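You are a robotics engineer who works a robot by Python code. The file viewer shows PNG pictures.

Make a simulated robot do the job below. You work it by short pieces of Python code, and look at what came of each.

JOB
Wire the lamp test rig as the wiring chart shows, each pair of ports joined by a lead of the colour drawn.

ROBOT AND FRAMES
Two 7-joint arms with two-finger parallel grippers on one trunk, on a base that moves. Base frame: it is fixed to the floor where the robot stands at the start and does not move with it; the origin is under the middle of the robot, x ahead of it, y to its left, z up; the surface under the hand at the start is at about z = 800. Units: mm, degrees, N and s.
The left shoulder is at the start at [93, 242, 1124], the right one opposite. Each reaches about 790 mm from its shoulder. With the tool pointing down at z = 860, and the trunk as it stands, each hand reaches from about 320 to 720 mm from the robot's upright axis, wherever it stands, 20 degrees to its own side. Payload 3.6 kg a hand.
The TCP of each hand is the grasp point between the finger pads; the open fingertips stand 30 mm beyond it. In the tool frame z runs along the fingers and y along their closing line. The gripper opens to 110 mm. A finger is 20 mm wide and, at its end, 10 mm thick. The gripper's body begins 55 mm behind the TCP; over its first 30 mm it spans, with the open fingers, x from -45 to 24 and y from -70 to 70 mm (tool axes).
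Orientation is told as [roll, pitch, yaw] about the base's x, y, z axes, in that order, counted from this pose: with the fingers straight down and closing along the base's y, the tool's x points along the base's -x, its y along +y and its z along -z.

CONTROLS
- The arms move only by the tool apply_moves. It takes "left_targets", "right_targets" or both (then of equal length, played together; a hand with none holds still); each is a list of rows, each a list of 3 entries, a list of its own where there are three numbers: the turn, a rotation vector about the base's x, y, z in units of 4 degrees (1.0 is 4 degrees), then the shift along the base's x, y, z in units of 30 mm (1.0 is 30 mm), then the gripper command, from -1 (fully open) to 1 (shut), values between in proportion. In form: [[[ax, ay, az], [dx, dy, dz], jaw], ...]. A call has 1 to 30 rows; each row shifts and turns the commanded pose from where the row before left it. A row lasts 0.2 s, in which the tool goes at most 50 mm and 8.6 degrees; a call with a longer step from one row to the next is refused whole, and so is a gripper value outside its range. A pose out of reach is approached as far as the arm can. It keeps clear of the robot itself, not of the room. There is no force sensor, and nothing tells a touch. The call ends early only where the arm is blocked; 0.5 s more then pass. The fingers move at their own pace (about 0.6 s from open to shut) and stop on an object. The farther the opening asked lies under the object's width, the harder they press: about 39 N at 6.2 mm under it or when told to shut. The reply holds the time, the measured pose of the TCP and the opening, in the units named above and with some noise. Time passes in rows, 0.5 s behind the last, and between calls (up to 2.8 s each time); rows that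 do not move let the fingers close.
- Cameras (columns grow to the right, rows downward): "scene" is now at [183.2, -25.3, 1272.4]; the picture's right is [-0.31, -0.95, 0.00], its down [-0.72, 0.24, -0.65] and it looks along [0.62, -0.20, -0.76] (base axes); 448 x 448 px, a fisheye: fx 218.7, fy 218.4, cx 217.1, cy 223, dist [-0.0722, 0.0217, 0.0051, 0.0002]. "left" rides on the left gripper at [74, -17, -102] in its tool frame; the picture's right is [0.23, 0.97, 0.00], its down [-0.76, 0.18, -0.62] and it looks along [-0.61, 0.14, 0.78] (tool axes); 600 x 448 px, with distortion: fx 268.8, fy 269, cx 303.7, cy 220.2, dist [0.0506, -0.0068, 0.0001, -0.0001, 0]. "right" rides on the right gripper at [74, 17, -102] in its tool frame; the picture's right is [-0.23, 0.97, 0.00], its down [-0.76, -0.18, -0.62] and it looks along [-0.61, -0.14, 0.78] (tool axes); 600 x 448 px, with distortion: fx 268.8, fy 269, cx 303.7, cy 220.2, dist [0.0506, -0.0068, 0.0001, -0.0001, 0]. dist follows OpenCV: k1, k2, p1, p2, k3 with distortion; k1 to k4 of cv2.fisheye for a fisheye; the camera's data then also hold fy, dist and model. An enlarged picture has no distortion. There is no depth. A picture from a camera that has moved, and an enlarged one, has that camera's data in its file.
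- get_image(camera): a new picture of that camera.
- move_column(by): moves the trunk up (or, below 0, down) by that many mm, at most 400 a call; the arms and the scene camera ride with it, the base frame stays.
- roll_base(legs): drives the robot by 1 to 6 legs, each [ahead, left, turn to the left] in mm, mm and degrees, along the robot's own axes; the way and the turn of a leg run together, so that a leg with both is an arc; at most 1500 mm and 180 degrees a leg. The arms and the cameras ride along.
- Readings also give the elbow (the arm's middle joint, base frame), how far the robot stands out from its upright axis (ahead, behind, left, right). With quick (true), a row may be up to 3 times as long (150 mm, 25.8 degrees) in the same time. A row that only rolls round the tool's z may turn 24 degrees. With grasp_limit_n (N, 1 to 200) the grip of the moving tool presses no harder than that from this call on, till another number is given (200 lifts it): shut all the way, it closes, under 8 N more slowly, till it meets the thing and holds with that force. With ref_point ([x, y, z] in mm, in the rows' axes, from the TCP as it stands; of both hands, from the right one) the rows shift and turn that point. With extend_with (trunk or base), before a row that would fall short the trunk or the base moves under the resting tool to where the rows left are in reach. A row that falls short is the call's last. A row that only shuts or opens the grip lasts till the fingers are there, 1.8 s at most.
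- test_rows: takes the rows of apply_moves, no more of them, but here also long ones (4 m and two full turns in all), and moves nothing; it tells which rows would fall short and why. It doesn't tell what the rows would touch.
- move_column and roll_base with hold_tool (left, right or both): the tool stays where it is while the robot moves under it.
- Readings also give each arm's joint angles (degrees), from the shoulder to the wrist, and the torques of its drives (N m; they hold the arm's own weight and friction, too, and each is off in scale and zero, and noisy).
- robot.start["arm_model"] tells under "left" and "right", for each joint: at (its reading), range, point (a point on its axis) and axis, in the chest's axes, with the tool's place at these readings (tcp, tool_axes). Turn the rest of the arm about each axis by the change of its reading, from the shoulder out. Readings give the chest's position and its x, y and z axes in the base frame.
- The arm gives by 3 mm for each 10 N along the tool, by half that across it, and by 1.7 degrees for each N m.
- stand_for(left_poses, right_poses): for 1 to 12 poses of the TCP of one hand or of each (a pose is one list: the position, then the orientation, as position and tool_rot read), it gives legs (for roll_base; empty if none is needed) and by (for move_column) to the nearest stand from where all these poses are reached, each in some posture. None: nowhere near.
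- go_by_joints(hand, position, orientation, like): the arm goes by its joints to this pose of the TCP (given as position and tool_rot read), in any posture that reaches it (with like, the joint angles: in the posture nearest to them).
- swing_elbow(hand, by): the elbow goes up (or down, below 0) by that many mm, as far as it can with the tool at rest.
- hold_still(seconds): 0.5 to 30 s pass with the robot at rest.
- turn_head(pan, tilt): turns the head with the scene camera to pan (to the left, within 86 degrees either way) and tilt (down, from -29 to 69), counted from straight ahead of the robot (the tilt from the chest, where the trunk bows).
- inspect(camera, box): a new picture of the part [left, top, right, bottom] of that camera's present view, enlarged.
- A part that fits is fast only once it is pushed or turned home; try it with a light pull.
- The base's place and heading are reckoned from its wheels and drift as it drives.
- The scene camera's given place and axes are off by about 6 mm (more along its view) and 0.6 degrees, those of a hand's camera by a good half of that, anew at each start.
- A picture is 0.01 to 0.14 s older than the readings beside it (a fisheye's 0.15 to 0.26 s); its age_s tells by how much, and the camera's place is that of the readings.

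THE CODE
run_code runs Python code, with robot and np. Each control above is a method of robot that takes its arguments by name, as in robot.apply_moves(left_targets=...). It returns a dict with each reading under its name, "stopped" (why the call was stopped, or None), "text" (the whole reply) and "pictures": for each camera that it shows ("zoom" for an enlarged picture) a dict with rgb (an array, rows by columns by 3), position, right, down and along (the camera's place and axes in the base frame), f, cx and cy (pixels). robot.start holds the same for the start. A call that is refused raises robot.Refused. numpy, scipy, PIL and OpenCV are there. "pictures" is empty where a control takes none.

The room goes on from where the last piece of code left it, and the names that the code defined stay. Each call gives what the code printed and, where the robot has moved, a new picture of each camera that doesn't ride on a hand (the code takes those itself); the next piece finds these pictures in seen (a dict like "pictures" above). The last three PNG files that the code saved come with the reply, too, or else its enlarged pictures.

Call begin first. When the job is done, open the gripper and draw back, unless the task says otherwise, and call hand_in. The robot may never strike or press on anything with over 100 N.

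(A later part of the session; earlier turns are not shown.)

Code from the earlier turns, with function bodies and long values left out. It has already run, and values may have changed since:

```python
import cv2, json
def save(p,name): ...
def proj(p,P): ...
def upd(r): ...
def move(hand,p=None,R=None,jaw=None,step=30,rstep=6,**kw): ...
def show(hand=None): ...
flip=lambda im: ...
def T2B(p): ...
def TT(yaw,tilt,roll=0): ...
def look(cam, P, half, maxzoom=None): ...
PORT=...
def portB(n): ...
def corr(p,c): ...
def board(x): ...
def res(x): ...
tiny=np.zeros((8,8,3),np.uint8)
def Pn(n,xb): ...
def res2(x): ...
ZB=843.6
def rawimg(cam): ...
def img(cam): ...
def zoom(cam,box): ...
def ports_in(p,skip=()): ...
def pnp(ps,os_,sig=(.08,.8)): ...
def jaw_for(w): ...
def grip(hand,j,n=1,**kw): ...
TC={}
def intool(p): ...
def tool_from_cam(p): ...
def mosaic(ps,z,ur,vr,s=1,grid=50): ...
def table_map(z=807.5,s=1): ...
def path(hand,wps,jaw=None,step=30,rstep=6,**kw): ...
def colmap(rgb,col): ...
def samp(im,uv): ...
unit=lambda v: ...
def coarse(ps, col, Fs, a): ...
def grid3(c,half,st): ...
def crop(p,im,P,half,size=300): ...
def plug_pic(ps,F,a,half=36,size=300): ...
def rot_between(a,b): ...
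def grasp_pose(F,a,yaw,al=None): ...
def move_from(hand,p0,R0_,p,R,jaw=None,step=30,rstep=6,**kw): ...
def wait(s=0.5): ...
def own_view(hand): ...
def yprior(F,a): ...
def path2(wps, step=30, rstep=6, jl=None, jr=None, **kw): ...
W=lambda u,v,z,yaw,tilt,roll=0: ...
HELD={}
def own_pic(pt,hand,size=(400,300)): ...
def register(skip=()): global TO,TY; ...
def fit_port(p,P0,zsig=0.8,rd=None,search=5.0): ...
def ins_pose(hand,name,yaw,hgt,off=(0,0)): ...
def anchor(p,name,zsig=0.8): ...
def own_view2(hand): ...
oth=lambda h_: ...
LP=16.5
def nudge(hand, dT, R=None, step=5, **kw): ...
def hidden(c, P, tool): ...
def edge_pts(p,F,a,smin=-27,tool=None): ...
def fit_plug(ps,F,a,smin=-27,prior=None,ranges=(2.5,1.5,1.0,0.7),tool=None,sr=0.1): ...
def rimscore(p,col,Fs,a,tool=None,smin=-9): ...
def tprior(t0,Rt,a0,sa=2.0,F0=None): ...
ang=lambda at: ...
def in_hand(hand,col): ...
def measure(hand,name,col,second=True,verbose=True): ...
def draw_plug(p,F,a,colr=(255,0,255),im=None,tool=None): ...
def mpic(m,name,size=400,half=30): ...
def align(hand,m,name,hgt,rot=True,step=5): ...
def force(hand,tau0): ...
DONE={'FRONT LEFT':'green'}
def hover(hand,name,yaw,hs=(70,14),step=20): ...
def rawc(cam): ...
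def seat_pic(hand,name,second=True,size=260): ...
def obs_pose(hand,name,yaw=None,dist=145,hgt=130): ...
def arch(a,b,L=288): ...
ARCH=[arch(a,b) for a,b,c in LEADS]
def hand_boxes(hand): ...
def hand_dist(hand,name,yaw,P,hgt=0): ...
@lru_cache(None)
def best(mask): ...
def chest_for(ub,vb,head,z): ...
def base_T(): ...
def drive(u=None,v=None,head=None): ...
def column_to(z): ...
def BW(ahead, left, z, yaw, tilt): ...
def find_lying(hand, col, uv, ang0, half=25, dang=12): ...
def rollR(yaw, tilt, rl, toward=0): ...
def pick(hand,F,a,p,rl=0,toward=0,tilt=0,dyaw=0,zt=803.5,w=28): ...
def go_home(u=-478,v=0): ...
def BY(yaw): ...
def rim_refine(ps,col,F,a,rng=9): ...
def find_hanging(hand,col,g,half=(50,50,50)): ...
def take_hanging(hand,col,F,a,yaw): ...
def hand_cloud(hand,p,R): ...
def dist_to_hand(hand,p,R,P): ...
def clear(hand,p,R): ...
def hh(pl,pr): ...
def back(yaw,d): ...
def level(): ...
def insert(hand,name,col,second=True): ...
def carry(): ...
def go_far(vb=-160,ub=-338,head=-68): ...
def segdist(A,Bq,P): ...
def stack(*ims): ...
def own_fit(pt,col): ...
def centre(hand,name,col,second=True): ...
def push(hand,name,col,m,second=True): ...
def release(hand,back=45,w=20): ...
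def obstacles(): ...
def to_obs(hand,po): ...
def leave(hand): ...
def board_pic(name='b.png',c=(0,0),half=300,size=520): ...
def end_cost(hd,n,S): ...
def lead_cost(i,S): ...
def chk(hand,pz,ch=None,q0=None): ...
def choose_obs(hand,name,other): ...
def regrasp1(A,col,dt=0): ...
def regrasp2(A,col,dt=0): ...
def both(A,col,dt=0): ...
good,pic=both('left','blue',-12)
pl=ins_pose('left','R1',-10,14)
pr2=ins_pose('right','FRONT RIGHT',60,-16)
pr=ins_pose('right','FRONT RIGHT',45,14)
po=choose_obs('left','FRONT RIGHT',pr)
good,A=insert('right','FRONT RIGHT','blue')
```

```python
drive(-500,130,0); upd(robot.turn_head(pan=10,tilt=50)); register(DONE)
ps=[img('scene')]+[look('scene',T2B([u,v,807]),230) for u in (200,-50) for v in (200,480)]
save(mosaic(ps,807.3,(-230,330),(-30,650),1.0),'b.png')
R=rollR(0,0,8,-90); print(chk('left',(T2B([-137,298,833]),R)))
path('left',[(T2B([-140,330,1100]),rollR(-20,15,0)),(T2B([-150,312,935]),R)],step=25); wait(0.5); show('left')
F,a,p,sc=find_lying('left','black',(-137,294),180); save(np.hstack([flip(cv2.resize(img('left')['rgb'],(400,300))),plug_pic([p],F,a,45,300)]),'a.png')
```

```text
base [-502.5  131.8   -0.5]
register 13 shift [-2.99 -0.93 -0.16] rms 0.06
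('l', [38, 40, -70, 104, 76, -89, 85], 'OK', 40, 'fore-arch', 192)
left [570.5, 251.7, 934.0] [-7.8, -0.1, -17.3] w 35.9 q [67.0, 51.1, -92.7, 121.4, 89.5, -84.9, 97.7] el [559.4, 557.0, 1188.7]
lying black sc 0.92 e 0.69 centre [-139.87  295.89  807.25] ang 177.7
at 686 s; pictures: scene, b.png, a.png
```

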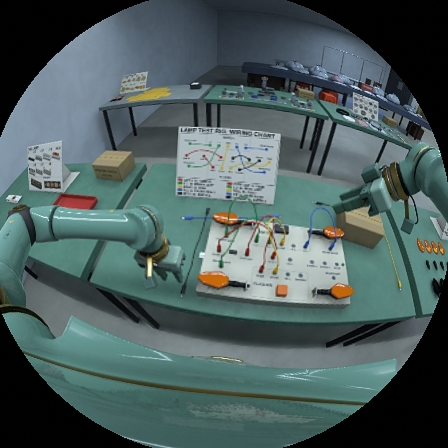

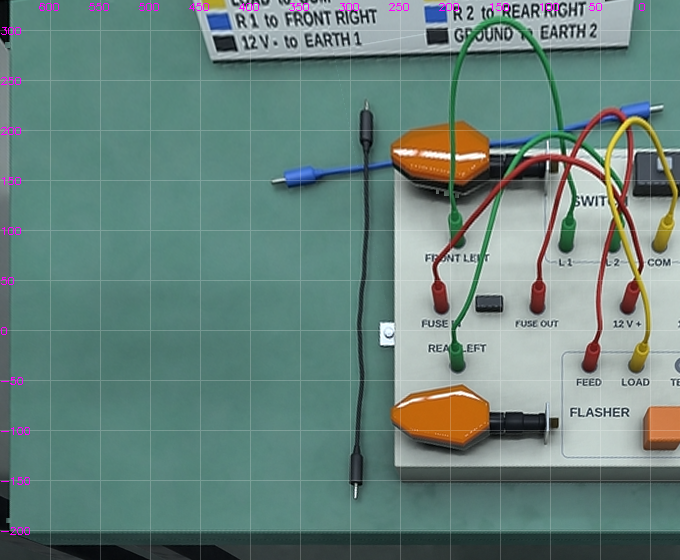

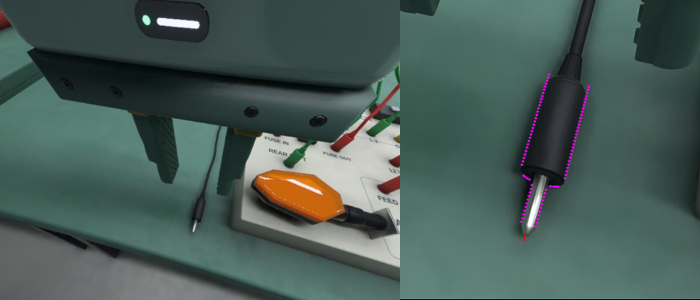

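```python
good=pick('left',F,a,p,rl=8,toward=-90); print(good)
if good:
    path('left',[(T2B([-70,335,980]),rollR(0,5,4,-90)),(T2B([30,350,1100]),TT(-5,10)),(T2B([80,365,1180]),TT(-10,15)),(T2B([80,420,1215]),TT(-10,15)),(T2B([90,500,1215]),TT(-5,10))],step=20); wait(1.5); show('left')
    pb=look('scene',T2B([120,450,1000]),300); A=cv2.resize(pb['rgb'],(400,400))
    path('left',[(T2B([95,500,1165]),TT(0,10)),(T2B([50,500,1080]),TT(0,5)),(T2B([-30,500,980]),TT(0,0)),(T2B([-105,500,890]),TT(0,0)),(T2B([-135,500,845]),TT(0,0))],step=18)
    move('left',T2B([-135,500,835]),TT(0,0),step=8); show('left')
    pb=look('scene',T2B([30,450,850]),300); save(np.hstack([A,cv2.resize(pb['rgb'],(400,400))]),'a.png')
```

```text
picked [-136.89  298.4   835.2 ] aim [-138.87  299.5   833.21] w 11.3
True
left [857.0, 358.7, 1216.5] [0.1, -10.2, -22.3] w 11.2 q [100.4, 45.5, -78.5, 66.7, 125.3, -119.4, 56.6] el [591.0, 523.8, 1322.8]
left [641.0, 425.0, 836.9] [0.3, -0.3, -17.3] w 11.2 q [54.1, 64.7, -90.2, 100.9, 82.2, -68.8, 63.3] el [501.5, 623.4, 1187.3]
at 705 s; pictures: scene, a.png
```

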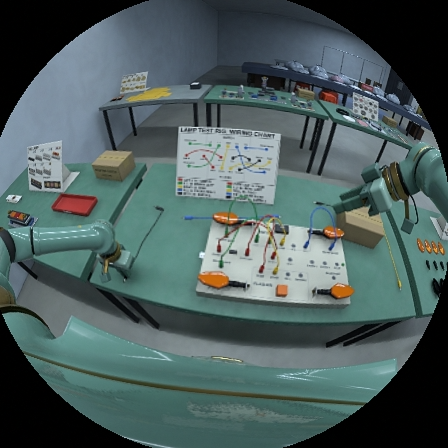

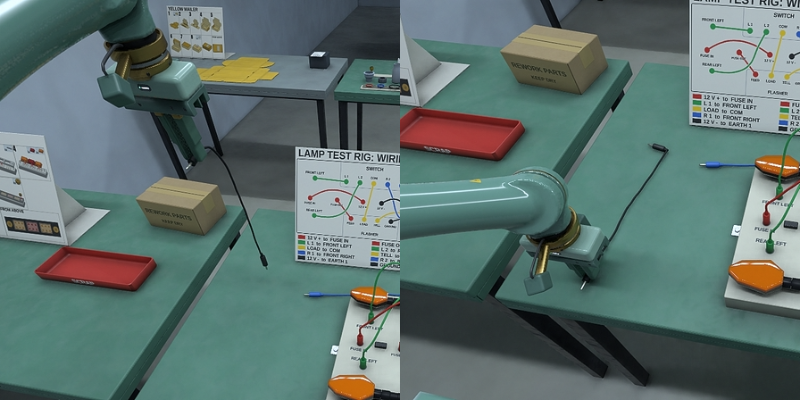

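```python
grip('left',jaw_for(30),2); move('left',T2B([-135,500,900]),step=15); move('left',T2B([-60,470,1060]),TT(-40,15),jaw=jaw_for(36))
drive(-385,170,-15); 
R=TT(-80,0); pz=(T2B([154,350,833]),R); print(chk('left',pz))
chart=T2B(np.array([[270+150*t,v,801+265*t] for t in np.linspace(0,1,20) for v in range(15,440,15)]))
print('chart',dist_to_hand('left',*pz,chart),'arch',clear('left',*pz))
path('left',[(T2B([120,400,1040]),TT(-75,10)),(T2B([152,362,925]),R)],step=25); wait(0.5); show('left')
F,a,p,sc=find_lying('left','blue',(154,350),100); save(np.hstack([flip(cv2.resize(img('left')['rgb'],(400,300))),plug_pic([p],F,a,45,300)]),'a.png')
```

```text
base [-380.4  171.7  -15.4]
('l', [46, 42, -64, 77, 85, -89, -7], 'OK', 65, 'fore-arch', 203)
chart 86.55047485812216 arch {}
left [877.5, 210.9, 924.4] [0.0, 0.0, -97.2] w 36.0 q [66.1, 53.9, -82.7, 91.5, 99.5, -89.7, 0.9] el [762.8, 463.1, 1197.2]
lying blue sc 1.00 e 0.15 centre [155.03 348.66 807.25] ang 99.7
at 715 s; pictures: scene, a.png
```

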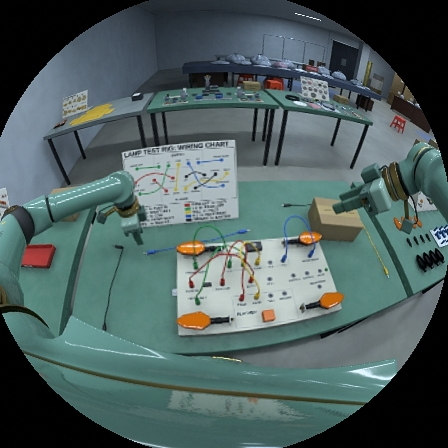

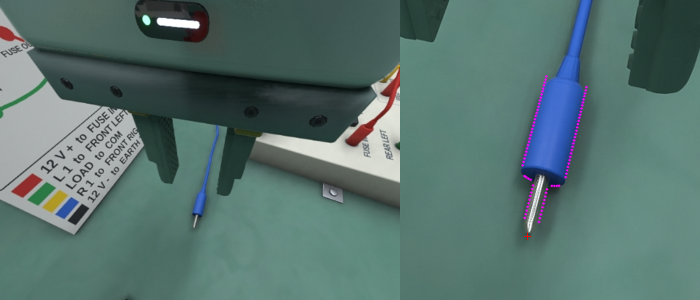

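```python
good=pick('left',F,a,p); print(good)
if good:
    path('left',[(T2B([185,325,940]),TT(-80,5)),(T2B([205,260,1070]),TT(-80,15)),(T2B([215,160,1170]),TT(-75,25)),(T2B([210,150,1297]),TT(-75,30))],step=18); wait(0.5); show('left')
    pb=look('scene',T2B([200,150,1050]),330); A=cv2.resize(pb['rgb'],(400,400))
    column_to(1390); wait(0.5)
    pb=look('scene',T2B([200,150,1100]),330); save(np.hstack([A,cv2.resize(pb['rgb'],(400,400))]),'a.png')
```

```text
picked [155.25 348.11 834.  ] aim [155.2  347.67 833.5 ] w 10.7
True
left [866.1, -9.4, 1296.6] [0.1, -30.1, -92.2] w 10.7 q [103.2, 31.8, -71.3, 75.4, 130.9, -102.9, 19.3] el [783.1, 334.6, 1340.9]
at 728 s; pictures: scene, a.png
```

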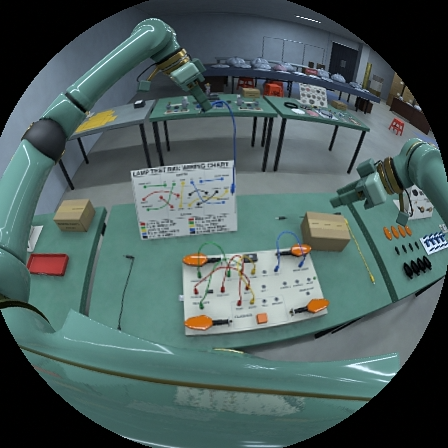

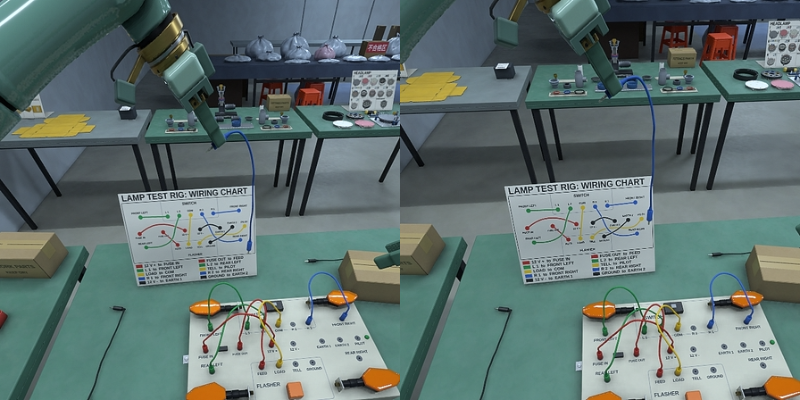

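```python
move('left',*BW(440,170,1402,-75,30),step=22)
drive(-480,170,0); drive(-480,-250,22); upd(robot.turn_head(pan=0,tilt=50)); register(DONE)
good,pic=both('left','blue'); save(pic,'a.png')
```

```text
base [-477.5  170.3    0.1]
base [-483.2 -245.6   21.7]
register 14 shift [ 1.38  1.81 -0.17] rms 0.12
hang right sc 1.00 rim 0.93 [ -95.33  -56.65 1090.66] [-0.04 -0.05 -1.  ] e 0.20
hang right sc 1.00 rim 0.67 [ -91.54  -40.94 1087.26] [-0.03  0.   -1.  ] e 0.37
hang right sc 1.00 rim 0.69 [ -91.37  -40.83 1087.48] [-0.03  0.   -1.  ] e 0.37
w 11.7 q [ 61.  22. -71.  96.  93. -76.   8.]
in hand right [12.99  0.61 39.54] ang 34.5 e 0.23 sc 0.99
hang left sc 0.99 rim 0.66 [ -77.47  -70.94 1127.82] [ 0.08 -0.29 -0.95] e 0.35
hang left sc 0.99 rim 0.97 [ -77.34  -71.32 1126.02] [ 0.08 -0.29 -0.95] e 0.25
w 11.5 q [ 50.  35. -56. 103. 106. -69. -11.]
in hand left [13.6  -0.16 37.63] ang 34.6 e 0.14 sc 1.00
both hold
at 763 s; pictures: scene, a.png
```

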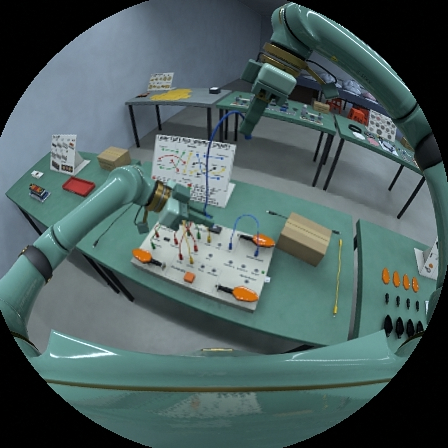

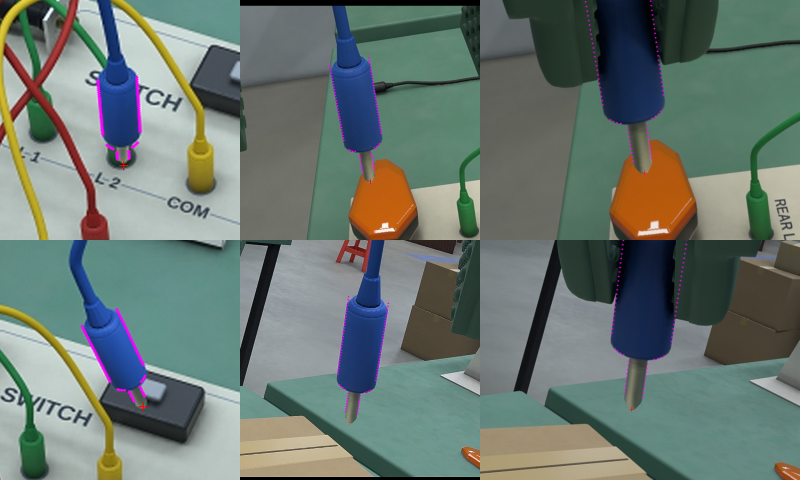

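```python
level(); register(DONE); in_hand('left','blue'); in_hand('right','blue')
pl=ins_pose('left','R2',20,14); pr=ins_pose('right','REAR RIGHT',85,62,(42,-35)); pr2=ins_pose('right','REAR RIGHT',82,-16)
print(hh(pl,pr),clear('left',*ins_pose('left','R2',20,-16)),clear('right',*pr),clear('right',*pr2),chk('left',pl),chk('right',pr),chk('right',pr2),sep='\n')
w1=(ins_pose('left','R2',10,200,(-90,-30)),ins_pose('right','REAR RIGHT',85,200,(0,-70))); w2=(ins_pose('left','R2',20,70,(-45,-16)),ins_pose('right','REAR RIGHT',85,95,(35,-55)))
print([hh(*w) for w in (w1,w2)],[clear('left',*w[0]) for w in (w1,w2)])
if hh(pl,pr)>25 and hh(*w2)>25:
    path2([w1,w2,(pl,pr)],step=20); wait(0.5)
    board_pic(c=(20,-100),half=220,size=400)
    good,A=insert('left','R2','blue'); save(A,'a.png')
```

```text
register 14 shift [0.18 0.32 0.03] rms 0.16
in hand left [13.38 -0.06 38.16] ang 34.4 e 0.21 sc 0.99
in hand right [13.14  0.69 39.35] ang 34.6 e 0.42 sc 0.99
82
{'LOAD/COM': 14, 'R1/FRONT RIGHT': 6}
{}
{}
('l', [55, 2, -69, 69, 42, -86, 87], 'OK', 25, 'fore-arch', 126)
('r', [41, 50, -54, 112, 85, -70, 5], 'OK', 31, 'fore-arch', 235)
('r', [31, 41, -57, 109, 66, -64, 10], 'OK', 35, 'fore-arch', 199)
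[109, 93] [{}, {}]
 own (72, 0.025, array([-0.34,  0.59,  1.71])) tip [ 2.18 -1.69 14.14] ang 34.1 e 0.27 sc 0.96
  no port in right
  no port in right
  tip [0.38 0.63 5.33] own [0.38 0.63 5.33] e 0.16 s2 0.00
  no port in right
  tip [-0.01  0.25  4.75] own [-0.01  0.25  4.75] e 0.16 s2 0.00
  no port in right
  entered [-0.22 -0.05 -3.85] by readings -4.5
   -12: z -11.4 F 8;   -17: z -14.6 F 11;   -20: z -16.6 F 11;   -22: z -16.7 F 19;   -24: z -17.0 F 24;
R2 seated
at 780 s; pictures: scene, b.png, a.png
```

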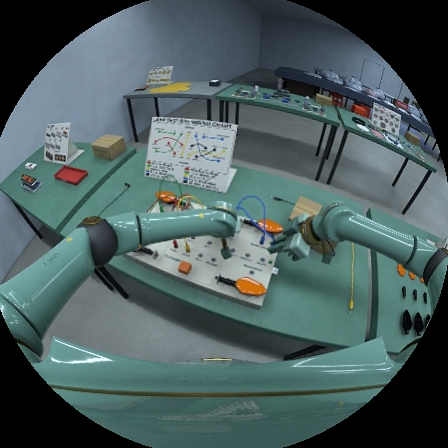

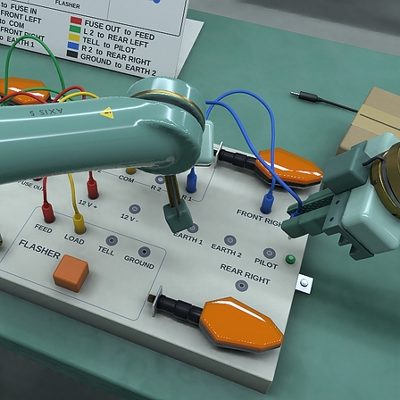

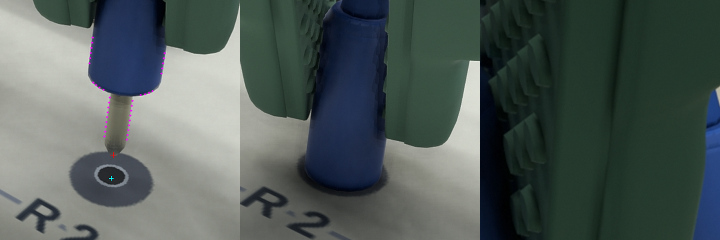

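```python
release('left'); DONE['R2']='blue'
pr=ins_pose('right','REAR RIGHT',84,14); po=choose_obs('left','REAR RIGHT',pr); to_obs('left',po)
path('right',[ins_pose('right','REAR RIGHT',84,50,(3,-12)),pr],step=15); wait(0.5)
good,A=insert('right','REAR RIGHT','blue'); save(A,'a.png')
if good:
    release('right'); DONE['REAR RIGHT']='blue'; leave('right'); carry(); wait(0.5)
board_pic(c=(20,-50),half=260,size=520)
```

```text
obs (-40, 145, 130, 87, 81, 86, 12)
 own (72, 0.028, array([ 0.01, -1.78,  1.01])) tip [ 0.76 -0.55 13.67] ang 34.4 e 0.11 sc 0.93
 two (72, 0.023, array([-1.34,  0.84,  1.85])) tip [ 0.76 -0.56 13.59] Ft [12.87  0.62 40.02] ang 34.8 axis [ 0. -0. -1.] e 0.12 sc 0.99
  tip [ 1.6  -0.61  5.56] own [ 1.55 -0.76  5.57] e 0.22 s2 0.95
  tip [0.57 0.12 5.11] own [0.56 0.11 5.15] e 0.22 s2 0.94
  entered [ 0.13  0.24 -3.6 ] by readings -4.0
   -12: z -10.3 F 3;   -17: z -12.2 F 8;   -20: z -16.8 F 8;   -22: z -17.0 F 13;   -24: z -17.6 F 15;
REAR RIGHT seated
at 807 s; pictures: scene, a.png, b.png
```

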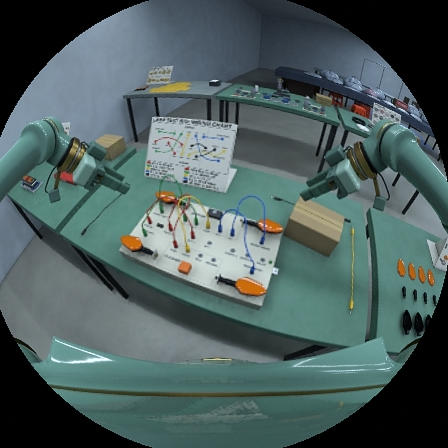

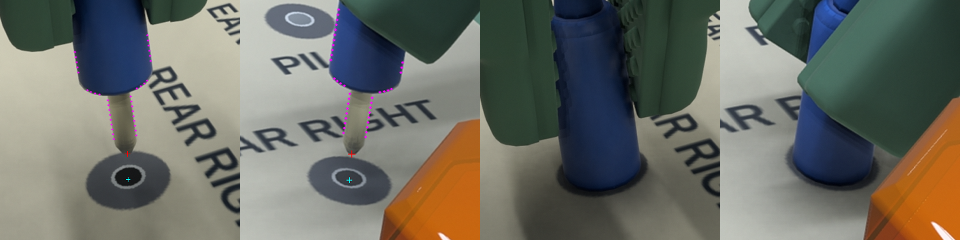

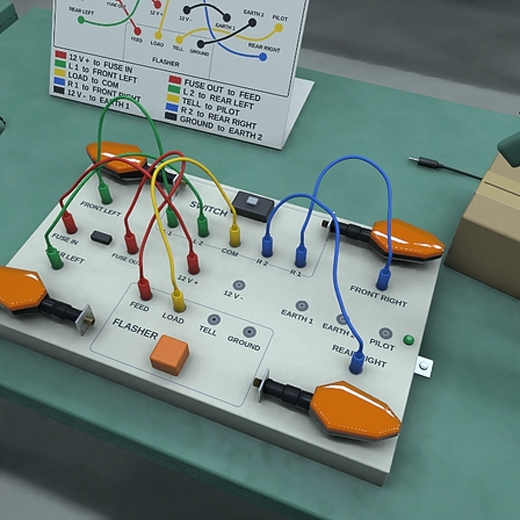

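```python
def carve(views,cols,ur=(-110,150),vr=(-260,110),zr=(30,200),st=3):
    G=grid3([np.mean(ur),np.mean(vr),np.mean(zr)],[np.ptp(ur)/2,np.ptp(vr)/2,np.ptp(zr)/2],st); P=T2B(G+[0,0,ZB]); out={}
    uvs=[proj(p,P) for p in views]
    for col in cols:
        cnt=np.zeros(len(G)); seen_=np.zeros(len(G))
        for p,uv in zip(views,uvs):
            H,W_=p['rgb'].shape[:2]; k=max(1,int(round(2.0*p['f']/np.linalg.norm(P.mean(0)-p['position']))))
            m=cv2.dilate(colmap(p['rgb'],col),cv2.getStructuringElement(cv2.MORPH_ELLIPSE,(2*k+1,2*k+1)))
            ins=(uv[:,0]>0)&(uv[:,0]<W_-1)&(uv[:,1]>0)&(uv[:,1]<H-1); cnt+=(samp(m,uv)>0.4)*ins; seen_+=ins
        out[col]=G[(cnt>=4)&(cnt>=seen_-1)]
    return out
def survey(cols,**kw):
    V=[look('scene',T2B([10,-80,920]),220)]
    for wl,wr in ((W(-150,10,1110,-25,22),W(-60,-290,1080,75,25)),(W(-170,-90,1080,0,25),W(20,-330,1040,95,35))):
        path2([(wl,wr)],jl=-1,jr=-1); wait(0.5); V+=[zoom(h_,[90,0,510,250]) for h_ in ('left','right')]
    C=carve(V,cols,**kw); return C,V
def plot_cloud(C,s=1.6):
    im=np.full((int(300*s),int(400*s),3),235,np.uint8); f=lambda u,v:(int((130-v)*s),int((160-u)*s))
    cc={'blue':(0,60,255),'yellow':(220,170,0),'red':(220,0,0),'green':(0,150,0),'black':(0,0,0)}
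    for col,G in C.items():
        for g in G[np.argsort(G[:,2])]: cv2.circle(im,f(g[0],g[1]),2,cc[col],-1)
    for n,(u,v) in PORT.items(): cv2.circle(im,f(u,v),int(6*s),(120,120,120),1); cv2.putText(im,n[:7],(f(u,v)[0]-20,f(u,v)[1]+22),0,0.35,(90,90,90),1)
    for col,G in C.items():
        done=[]
        for g in G[::7]:
            if all(np.linalg.norm(g-d)>40 for d in done): done.append(g); cv2.putText(im,'%d'%g[2],(f(g[0],g[1])[0]+4,f(g[0],g[1])[1]-4),0,0.38,(200,0,200),1)
    return im
C,V=survey(['blue','yellow','red']); print({k:len(v) for k,v in C.items()}); show()
save(plot_cloud(C),'a.png'); save(np.hstack([flip(cv2.resize(V[i]['rgb'],(500,300))) for i in (3,4)]),'b.png')
```

```text
{'blue': 2142, 'yellow': 1581, 'red': 1046}
left [437.7, -124.3, 1078.0] [-0.5, -25.1, -17.2] w 110.1 q [96.2, 23.4, -98.5, 132.6, 91.0, -98.9, 121.3] el [404.5, 181.6, 1289.1]
right [544.5, -408.5, 1039.3] [-0.4, -35.4, 77.6] w 110.0 q [64.4, 70.4, -70.6, 110.7, 118.3, -66.3, -23.7] el [290.6, -692.7, 1225.3]
at 812 s; pictures: scene, a.png, b.png
```

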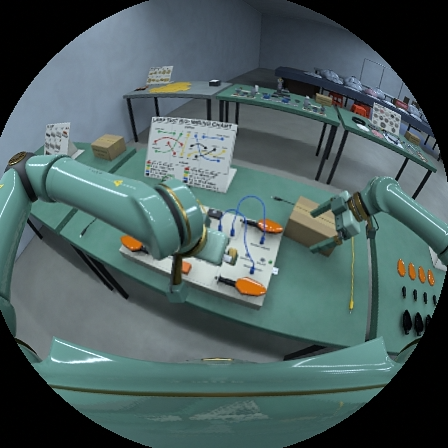

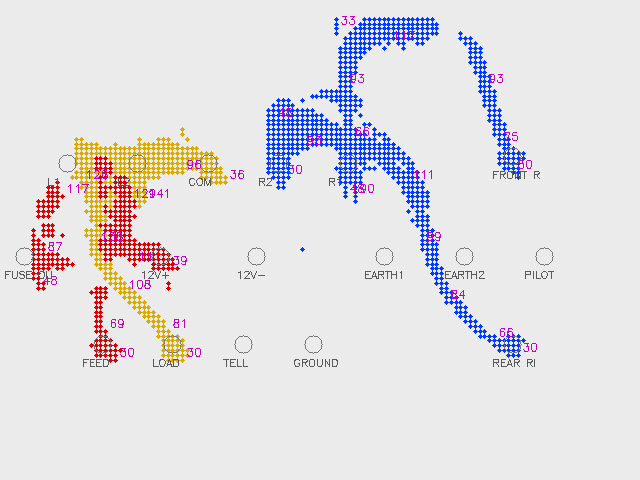

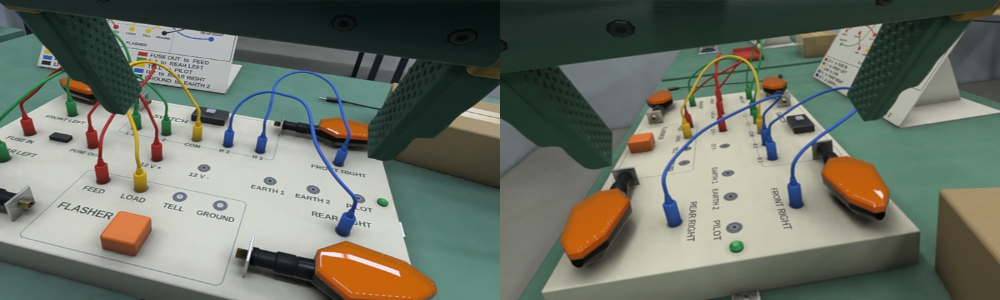

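```python
def clean(G,r=6,n=8):
    from scipy.spatial import cKDTree
    t=cKDTree(G); return G[np.array([len(x) for x in t.query_ball_point(G,r)])>=n]
CL=np.vstack([clean(G)[::3] for G in C.values()]+[np.array([[*PORT[n],z] for n in DONE for z in (10,25,38)])]+[ARCH[i] for i in (0,1,2,3)])
def obstacles(): return T2B(CL+[0,0,ZB])
ys=list(range(-60,131,10)); print('yaw     ',' '.join('%4d'%y for y in ys))
for n in ('12V-','EARTH1','EARTH2','GROUND','TELL','PILOT'):
    print('%-8s'%n,' '.join('%4d'%min(hand_dist('left' if y<20 else 'right',n,y,CL,hg).min() for hg in (0,30)) for y in ys))
carry(); save(tiny,'a.png')
```

```text
yaw       -60  -50  -40  -30  -20  -10    0   10   20   30   40   50   60   70   80   90  100  110  120  130
12V-      -17  -15  -15  -16  -14   -7    1    7   14   22   14    5    0   -2   -7   -6  -11  -12  -15  -11
EARTH1     15   17   18   16   12    8    6    1   -2   -6   -8   -9   -9   -9   -9   -9   -9   -9  -14  -17
EARTH2     -9   -9   -8   -8   -9   -9   -9   -9   -9   -9   -6   -3    0    0    4    8   11    7   -2   -1
GROUND      1    0    8   19   29   37   45   43   34   26   18    8   -1   -5   -8   -7   -5   -3    0   -3
TELL      -10   -4    0    1    3    6    8    8    8    8   11   14   17   21   20    1   -8   -6   -3   -8
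PILOT     -21  -18  -13   -9   -4    1    6    8   12   18   19   21   24   25   25   24   24   25   27   22
at 814 s; pictures: scene, a.png
```

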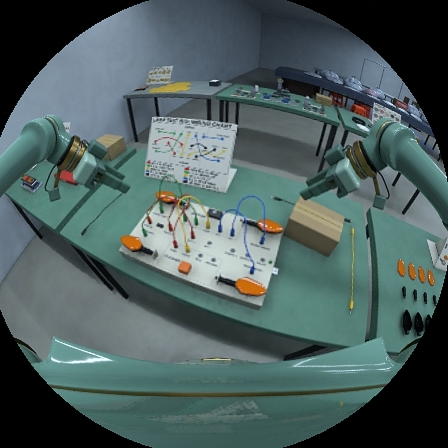

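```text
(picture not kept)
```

```python
go_far(-230,-365,-62)
R=rollR(-90,0,3)
path('left',[(T2B([250,-280,1150]),rollR(-85,10,0)),(T2B([335,-205,1030]),R),(T2B([338,-200,925]),R)],step=25); wait(0.5); show('left')
F,a,p,sc=find_lying('left','black',(341,-210),90); save(np.hstack([flip(cv2.resize(img('left')['rgb'],(400,300))),plug_pic([p],F,a,45,300)]),'a.png')
```

```text
base [-433.2 -225.7  -63.7]
base [-363.8 -231.2  -64.1]
left [884.3, -381.0, 924.1] [3.0, -0.1, -107.1] w 36.1 q [77.7, 95.2, -107.3, 84.7, 109.9, -63.8, -19.1] el [764.5, -162.1, 1273.4]
lying black sc 0.89 e 0.28 centre [ 341.96 -216.64  807.25] ang 89.6
at 830 s; pictures: scene, a.png
```

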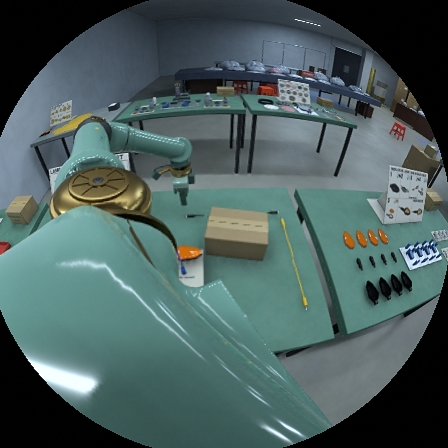

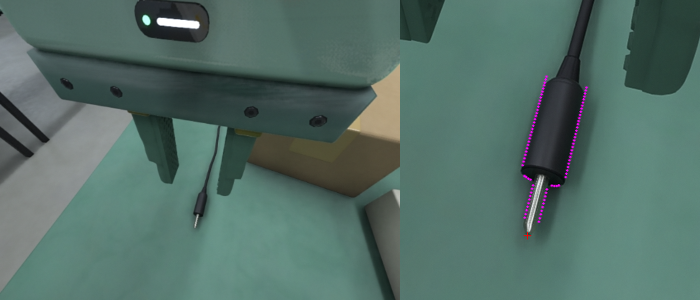

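```python
good=pick('left',F,a,p,rl=3); print(good)
if good:
    path('left',[(T2B([350,-260,970]),rollR(-90,0,3)),(T2B([360,-380,1110]),rollR(-90,12,4)),(T2B([360,-460,1190]),rollR(-80,20,4)),(T2B([320,-460,1297]),rollR(-80,25,0))],step=20); wait(0.5)
    show('left'); pb=look('scene',T2B([320,-480,1050]),330); save(cv2.resize(pb['rgb'],(300,300)),'b.png')
    column_to(1390); move('left',*BW(440,200,1402,-70,30),step=25)
    go_home(v=-110); register(DONE)
    good,pic=both('left','black'); save(pic,'a.png')
```

```text
picked [ 340.26 -217.77  835.  ] aim [ 340.58 -217.64  833.46] w 10.6
True
left [789.6, -622.0, 1294.3] [-0.3, -24.9, -97.7] w 10.6 q [117.6, 70.6, -87.4, 74.2, 132.6, -111.7, 25.4] el [753.6, -284.9, 1338.5]
base [-426.4 -230.9    1.2]
base [-481.  -106.2   -0.3]
register 10 shift [ 0.5  -7.42 -0.9 ] rms 0.11
hang right sc 0.96 rim 0.83 [ -31.48  -42.89 1077.32] [ 0.    0.05 -1.  ] e 0.30
hang right sc 0.96 rim 0.89 [ -31.95  -43.54 1078.54] [ 0.    0.05 -1.  ] e 0.29
w 11.5 q [ 62.  20. -72.  94.  91. -71.   6.]
in hand right [13.48  0.59 39.35] ang 33.9 e 0.28 sc 0.96
hang left sc 0.98 rim 0.78 [ -42.4   -95.63 1115.6 ] [-0.05 -0.32 -0.95] e 0.22
hang left sc 0.98 rim 0.93 [ -42.12  -95.62 1115.95] [-0.05 -0.32 -0.95] e 0.26
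w 11.3 q [ 48.  34. -54. 103. 106. -69. -10.]
in hand left [13.23  0.04 38.12] ang 34.9 e 0.17 sc 0.99
both hold
at 875 s; pictures: scene, b.png, a.png
```

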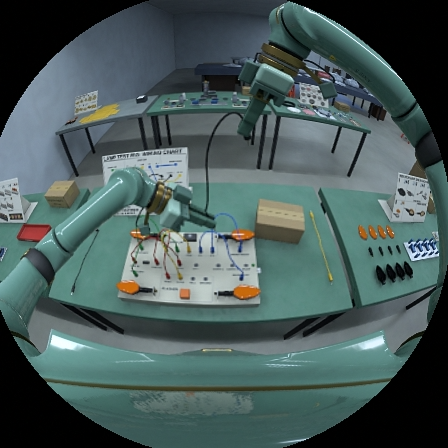

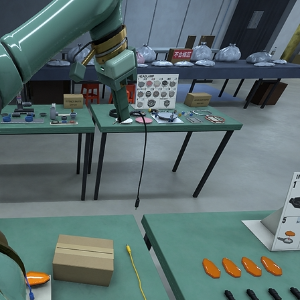

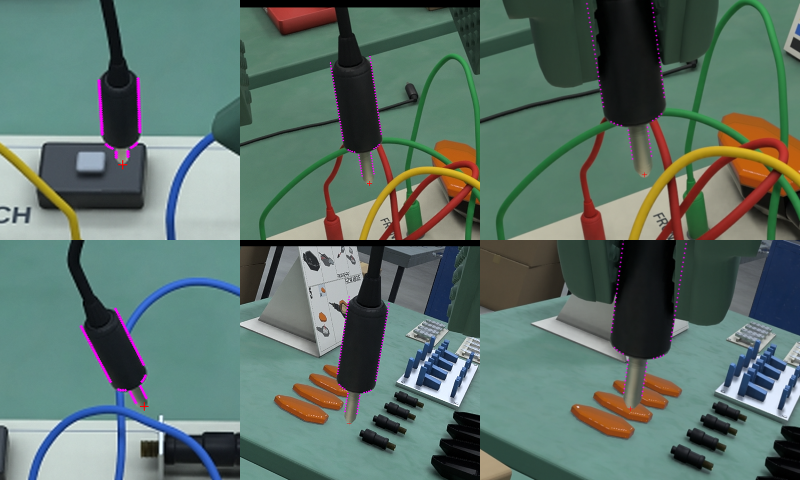

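```python
def cl_real(hand,pz): return int(dist_to_hand(hand,*pz,obstacles()))
def choose_wait(hand,name,other,yaws,maxchord=205):
    # hand waits with its plug while the other one works at port `name`
    O=obstacles(); tgt=portB(name)+[0,0,8]; co=other[0]+other[1]@TC[oth(hand)][0]; oc=hand_cloud(oth(hand),*other); res_=[]
    plugs=np.array([portB(n)+[0,0,z] for n in DONE for z in (5,15,25,35)])
    for yaw in yaws:
        for du in range(-120,61,20):
            for dv in (range(-200,-79,20) if hand=='right' else range(80,201,20)):
                for hg in (70,90,110,130):
                    ch=np.sqrt(du**2+dv**2+(hg+16)**2)
                    if ch>maxchord: continue
                    p,R=ins_pose(hand,name,yaw,hg,(du,dv)); c=p+R@TC[hand][0]; tip=p+R@(HELD[hand][0]+HELD[hand][1]*LP)
                    d1=min(dist_to_hand(hand,p,R,O),np.linalg.norm(O-tip,axis=1).min()); d2=dist_to_hand(hand,p,R,oc)
                    if d1<25 or d2<40: continue
                    own=np.vstack([p+np.array([[0,y,z] for y in (-14,0,14) for z in (0,15,28)])@R.T,tip,p+R@HELD[hand][0]])
                    los=min(segdist(tgt,c,plugs)-6,segdist(tgt,c,O)+3,segdist(tgt,c,own)-12,14)
                    if hidden(c,np.array([tgt+[0,0,10]]),other)[0]: los=0
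                    an=np.degrees(np.arccos(unit(c-tgt)@unit(co-tgt))); d=R.T@(tgt-c)
                    if abs(np.degrees(np.arctan2(d[1],np.hypot(d[0],d[2]))))>28 or np.degrees(np.arctan2(-d[0],d[2]))>40: los=0
                    res_.append((los*1.5+min(an,80)*0.2+min(d1,45)*0.2+min(d2,70)*0.1-ch*0.02,yaw,hg,du,dv,int(d1),int(d2),int(an),int(los),int(ch)))
    res_.sort(reverse=True); print('wait',res_[0][1:]); return res_[0][1:5]
level(); register(DONE); in_hand('left','black'); in_hand('right','black')
pl=ins_pose('left','EARTH1',-35,14); wy,wh,wu,wv=choose_wait('right','EARTH1',pl,range(40,101,10)); pr=ins_pose('right','EARTH1',wy,wh,(wu,wv))
w1=(ins_pose('left','EARTH1',-35,200,(-75,40)),ins_pose('right','EARTH1',wy,215,(wu-30,wv+10))); w2=(ins_pose('left','EARTH1',-35,70,back(-35,45)),ins_pose('right','EARTH1',wy,wh+25,(wu,wv)))
print([(hh(*w),cl_real('left',w[0]),cl_real('right',w[1])) for w in (w1,w2,(pl,pr))],chk('left',pl),chk('right',pr),chk('right',ins_pose('right','12V-',30,-16)),sep='\n')
if min(hh(*w) for w in (w1,w2,(pl,pr)))>25:
    path2([w1,w2,(pl,pr)],step=20); wait(0.5)
    board_pic(c=(0,-100),half=220,size=400)
    good,A=insert('left','EARTH1','black'); save(A,'a.png')
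```

```text
register 10 shift [0.21 0.67 0.05] rms 0.13
in hand left [13.1   0.01 38.01] ang 34.0 e 0.26 sc 0.98
in hand right [13.62  0.56 39.37] ang 34.8 e 0.27 sc 0.97
wait (70, 70, 20, -120, 55, 81, 81, 14, 148)
[(109, 143, 160), (104, 39, 71), (81, 16, 58)]
('l', [44, 19, -67, 97, 48, -80, 55], 'OK', 41, 'fore-arch', 125)
('r', [48, 39, -54, 96, 94, -77, -7], 'OK', 47, 'fore-arch', 270)
('r', [44, 6, -71, 84, 38, -77, 65], 'OK', 28, 'fore-arch', 142)
 own (72, 0.026, array([-1.45, -0.31,  0.32])) tip [ 0.62  0.31 12.37] ang 34.6 e 0.13 sc 1.00
 two (72, 0.024, array([-1.08, -1.8 ,  0.4 ])) tip [ 0.61  0.31 12.25] Ft [13.16  0.05 38.31] ang 35.5 axis [-0.02  0.01 -1.  ] e 0.16 sc 1.00
  tip [-0.08 -0.37  5.69] own [ 0.03 -0.42  5.72] e 0.20 s2 1.00
  entered [ 0.09  0.05 -3.73] by readings -4.3
   -12: z -11.0 F 5;   -17: z -15.1 F 9;   -20: z -16.6 F 12;   -22: z -16.6 F 14;   -24: z -16.9 F 20;
EARTH1 seated
at 890 s; pictures: scene, b.png, a.png
```

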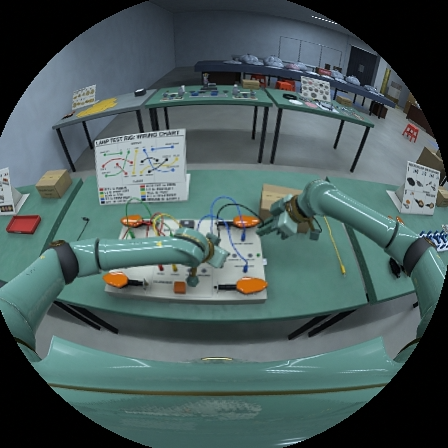

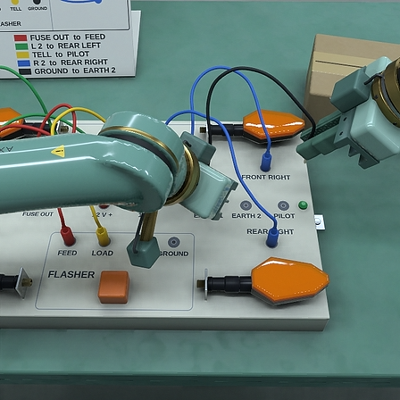

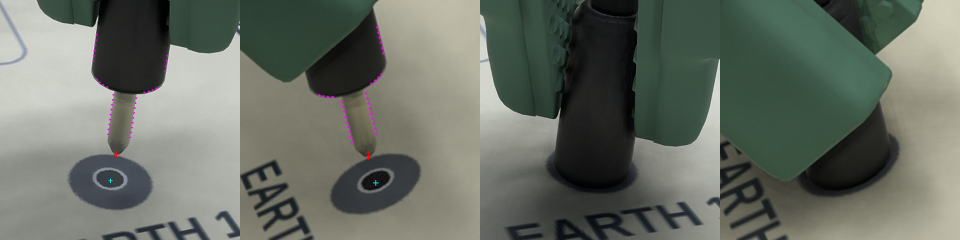

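```python
release('left'); DONE['EARTH1']='black'
pr=ins_pose('right','12V-',30,14); po=choose_obs('left','12V-',pr); to_obs('left',po)
tipat=lambda hand,yaw,u,v,hg: ins_pose(hand,'12V-',yaw,hg,(u-PORT['12V-'][0],v-PORT['12V-'][1]))
wps=[tipat('right',65,0,-230,135),tipat('right',50,-80,-175,135),tipat('right',30,-100,-90,110)]
print([(hh(po,w),cl_real('right',w)) for w in wps+[tipat('right',30,-40,-53,60),pr]])
path('right',wps,step=15); wait(0.5); pb=look('left',T2B([0,-100,920]),150); A0=flip(cv2.resize(pb['rgb'],(480,360)))
path('right',[tipat('right',30,-40,-53,60),pr],step=12); wait(0.5); pb=look('left',T2B([0,-60,910]),130)
save(np.hstack([A0,flip(cv2.resize(pb['rgb'],(480,360)))]),'b.png')
good,A=insert('right','12V-','black'); save(A,'a.png')
```

```text
obs (-70, 200, 220, 58, 123, 67, 12)
[(338, 97), (273, 90), (186, 85), (138, 51), (131, 25)]
 own (72, 0.029, array([-1.59, -0.94,  0.6 ])) tip [-0.49 -0.83 11.83] ang 34.4 e 0.16 sc 0.95
 two (72, 0.031, array([-1.23,  1.56,  2.36])) tip [-0.97 -1.05 11.93] Ft [13.94  0.64 38.98] ang 35.4 axis [-0.01  0.   -1.  ] e 0.17 sc 1.00
  tip [-0.42 -0.27  5.77] own [ 0.14 -0.02  5.59] e 0.15 s2 1.00
  entered [ 0.21  0.12 -3.74] by readings -3.2
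   -12: z -10.1 F 5;   -17: z -12.5 F 11;   -20: z -16.1 F 8;   -22: z -16.2 F 13;   -24: z -16.7 F 16;
12V- seated
at 912 s; pictures: scene, b.png, a.png
```

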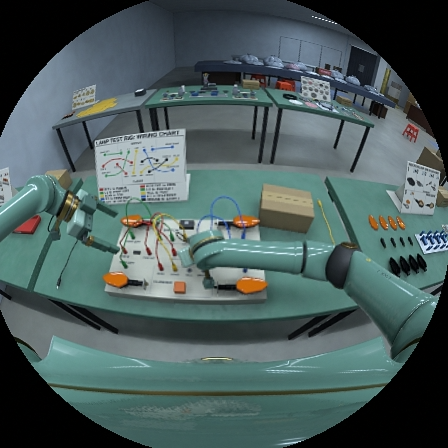

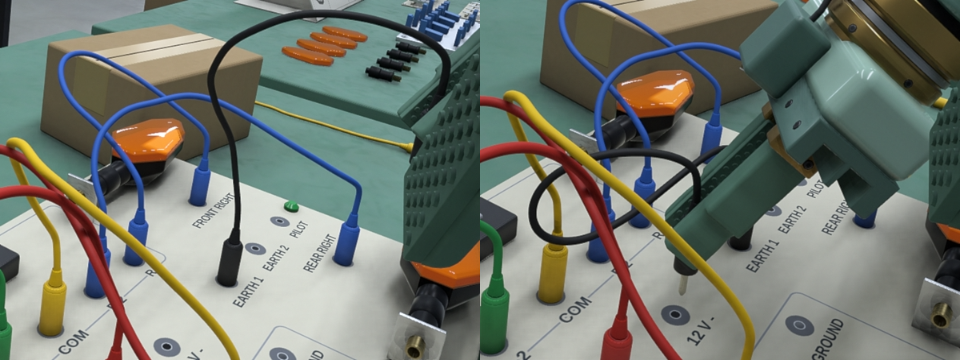

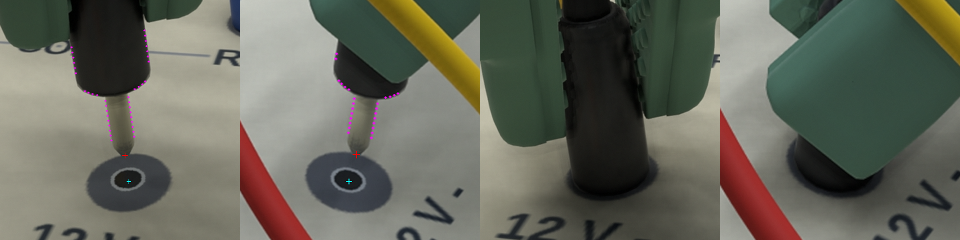

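```python
release('right'); DONE['12V-']='black'; wait(0.5); pb=look('left',T2B([0,-60,910]),130); A0=flip(cv2.resize(pb['rgb'],(480,360)))
leave('right'); wait(0.5); pb=look('left',T2B([0,-60,910]),130); save(np.hstack([A0,flip(cv2.resize(pb['rgb'],(480,360)))]),'a.png')
carry(); wait(0.5); board_pic(c=(20,-50),half=260,size=520)
```

```text
at 921 s; pictures: scene, a.png, b.png
```

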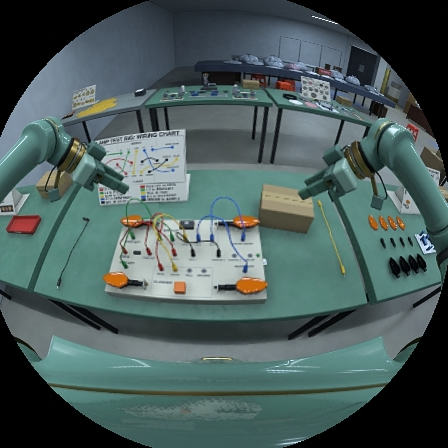

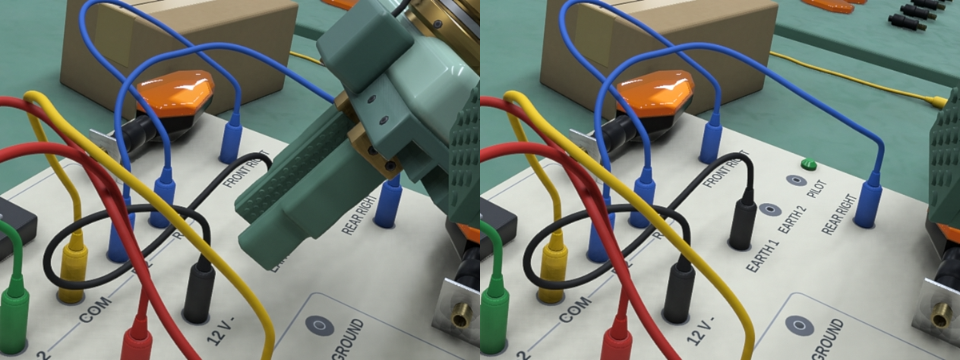

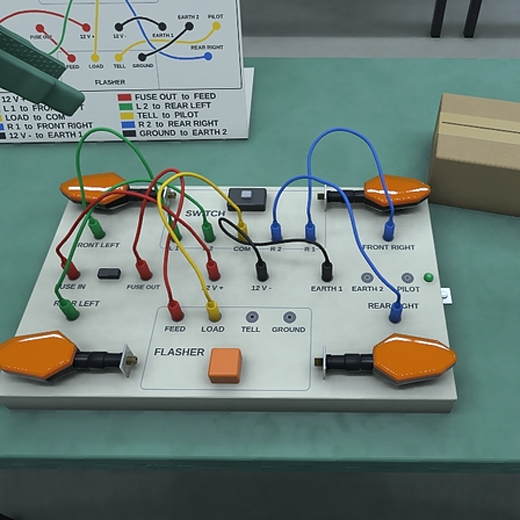

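```python
drive(-520,150,0)
path('left',[(T2B([-130,470,1100]),rollR(-20,15,0)),(T2B([-145,500,930]),TT(0,0))],step=25); wait(0.5); show('left')
F,a,p,sc=find_lying('left','black',(-135,500),180,dang=20); pic0=plug_pic([p],F,a,45,240)
good=sc>0.7 and pick('left',F,a,p); print(good)
if good:
    path('left',[(T2B([-70,495,970]),TT(0,5)),(T2B([20,485,1090]),TT(-10,12)),(T2B([70,480,1180]),TT(-20,20)),(T2B([40,470,1297]),TT(-40,30))],step=20); wait(0.5)
    pb=look('scene',T2B([80,440,1080]),280); pic0=np.hstack([np.pad(pic0,((0,160),(0,0),(0,0))),cv2.resize(pb['rgb'],(400,400))])
    column_to(1390); move('left',*BW(440,170,1402,-75,30),step=22)
    drive(-490,-170,5); upd(robot.turn_head(pan=0,tilt=50)); register(DONE)
save(pic0,'a.png')
```

```text
base [-518.9  146.7    0.1]
left [645.6, 425.7, 929.7] [-0.1, 0.0, -18.3] w 36.4 q [68.2, 69.5, -91.2, 111.4, 95.3, -82.8, 68.8] el [500.4, 652.1, 1228.2]
lying black sc 0.91 e 0.55 centre [-133.6   494.83  807.25] ang 179.9
picked [-134.02  493.84  834.  ] aim [-132.6   494.83  833.5 ] w 10.6
True
base [-487.9 -168.5    5.3]
register 5 shift [-0.29 -6.33 -0.28] rms 0.10
at 947 s; pictures: scene, a.png
```

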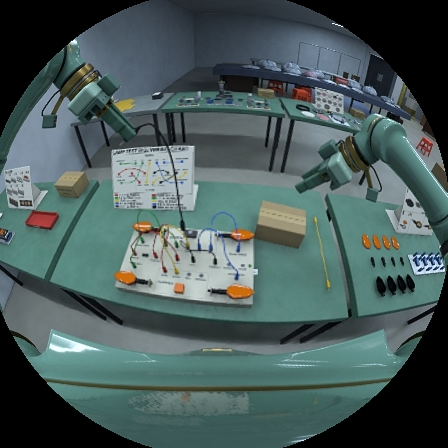

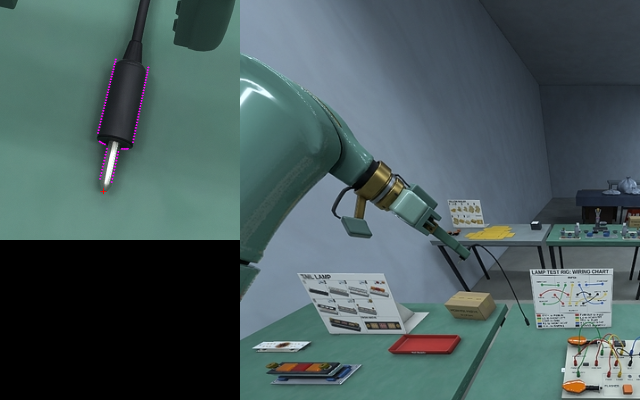

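```python
good,pic=both('left','black'); save(pic,'a.png')
```

```text
hang right sc 0.85 rim 0.88 [ -52.45  -64.28 1083.13] [ 0.    0.01 -1.  ] e 0.28
hang right sc 0.89 rim 0.81 [ -51.27  -63.84 1081.55] [ 0.01  0.01 -1.  ] e 0.50
w 10.8 q [ 59.  20. -69.  96.  89. -78.   9.]
in hand right [12.57  0.64 38.9 ] ang 34.5 e 0.18 sc 0.99
hang left sc 0.98 rim 0.85 [ -31.42 -116.59 1118.81] [ 0.09 -0.32 -0.94] e 0.27
hang left sc 0.97 rim 0.91 [ -31.75 -116.82 1119.01] [ 0.09 -0.32 -0.94] e 0.29
w 10.9 q [ 47.  33. -53. 102. 100. -65. -15.]
in hand left [12.1   0.03 39.89] ang 35.4 e 0.17 sc 0.86
both hold
at 968 s; pictures: scene, a.png
```

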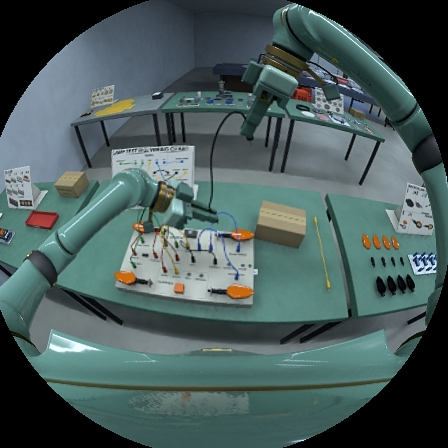

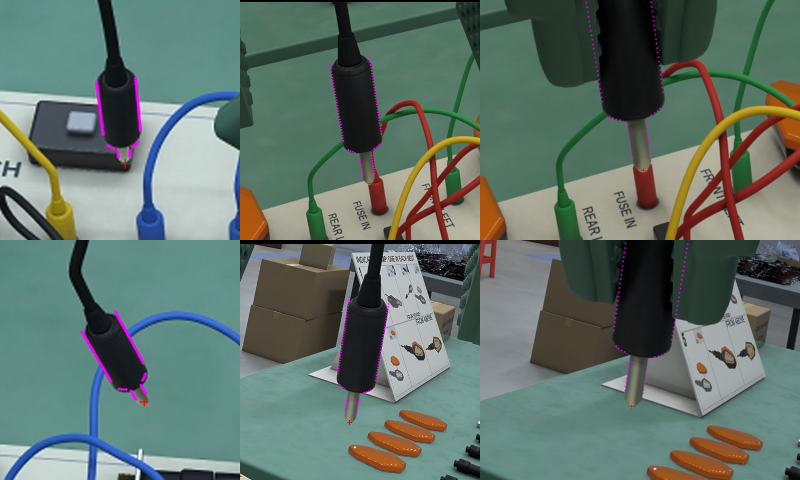

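```python
CL=np.vstack([CL,[[*PORT[n],z] for n in ('EARTH1','12V-') for z in (10,25,38,50,62)],[[15,-100,70],[30,-70,55],[45,-30,50],[60,10,50],[40,10,65],[15,-20,70]]])
level(); register(DONE); in_hand('left','black'); in_hand('right','black')
pr=ins_pose('right','EARTH2',100,14); wy,wh,wu,wv=choose_wait('left','EARTH2',pr,range(-50,11,10)); pl=ins_pose('left','EARTH2',wy,wh,(wu,wv))
w1=(ins_pose('left','EARTH2',wy,210,(wu-10,wv-10)),ins_pose('right','EARTH2',95,200,(5,-55))); w2=(ins_pose('left','EARTH2',wy,wh+20,(wu,wv)),ins_pose('right','EARTH2',100,65,(7,-40)))
print([(hh(*w),cl_real('left',w[0]),cl_real('right',w[1])) for w in (w1,w2,(pl,pr))],chk('left',pl),chk('right',pr),chk('left',ins_pose('left','GROUND',0,-16)),sep='\n')
if min(hh(*w) for w in (w1,w2,(pl,pr)))>25:
    path2([w1,w2,(pl,pr)],step=18); wait(0.5)
    board_pic(c=(0,-120),half=200,size=400)
    good,A=insert('right','EARTH2','black'); save(A,'a.png')
```

```text
register 5 shift [ 0.21  0.28 -0.01] rms 0.26
in hand left [12.3  -0.07 39.15] ang 34.2 e 0.18 sc 0.95
in hand right [12.86  0.58 38.49] ang 35.1 e 0.17 sc 0.99
wait (-40, 70, -40, 80, 47, 69, 95, 14, 124)
[(91, 152, 139), (89, 56, 39), (69, 47, 11)]
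('l', [48, 32, -66, 113, 63, -81, 48], 'OK', 31, 'fore-arch', 169)
('r', [48, 22, -54, 77, 100, -85, -34], 'OK', 44, 'fore-arch', 184)
('l', [25, 17, -57, 106, 30, -98, 84], 'OK', 38, 'fore-arch', 193)
 own (72, 0.029, array([-1.2 , -3.35,  1.06])) tip [ 1.64  0.9  10.39] ang 34.7 e 0.14 sc 1.00
 two (72, 0.031, array([-2.27,  3.23,  2.  ])) tip [ 1.74 -0.78 11.15] Ft [13.5   0.74 37.14] ang 35.8 axis [ 0.   -0.01 -1.  ] e 0.29 sc 1.00
  tip [-0.32 -0.27  4.88] own [-0.44  1.89  3.73] e 0.22 s2 1.00
  entered [ 0.43  0.32 -3.04] by readings -3.1
   -12: z -8.3 F 4;   -17: z -11.7 F 9;   -20: z -15.5 F 10;   -22: z -16.0 F 9;   -24: z -16.1 F 16;
EARTH2 seated
at 983 s; pictures: scene, b.png, a.png
```

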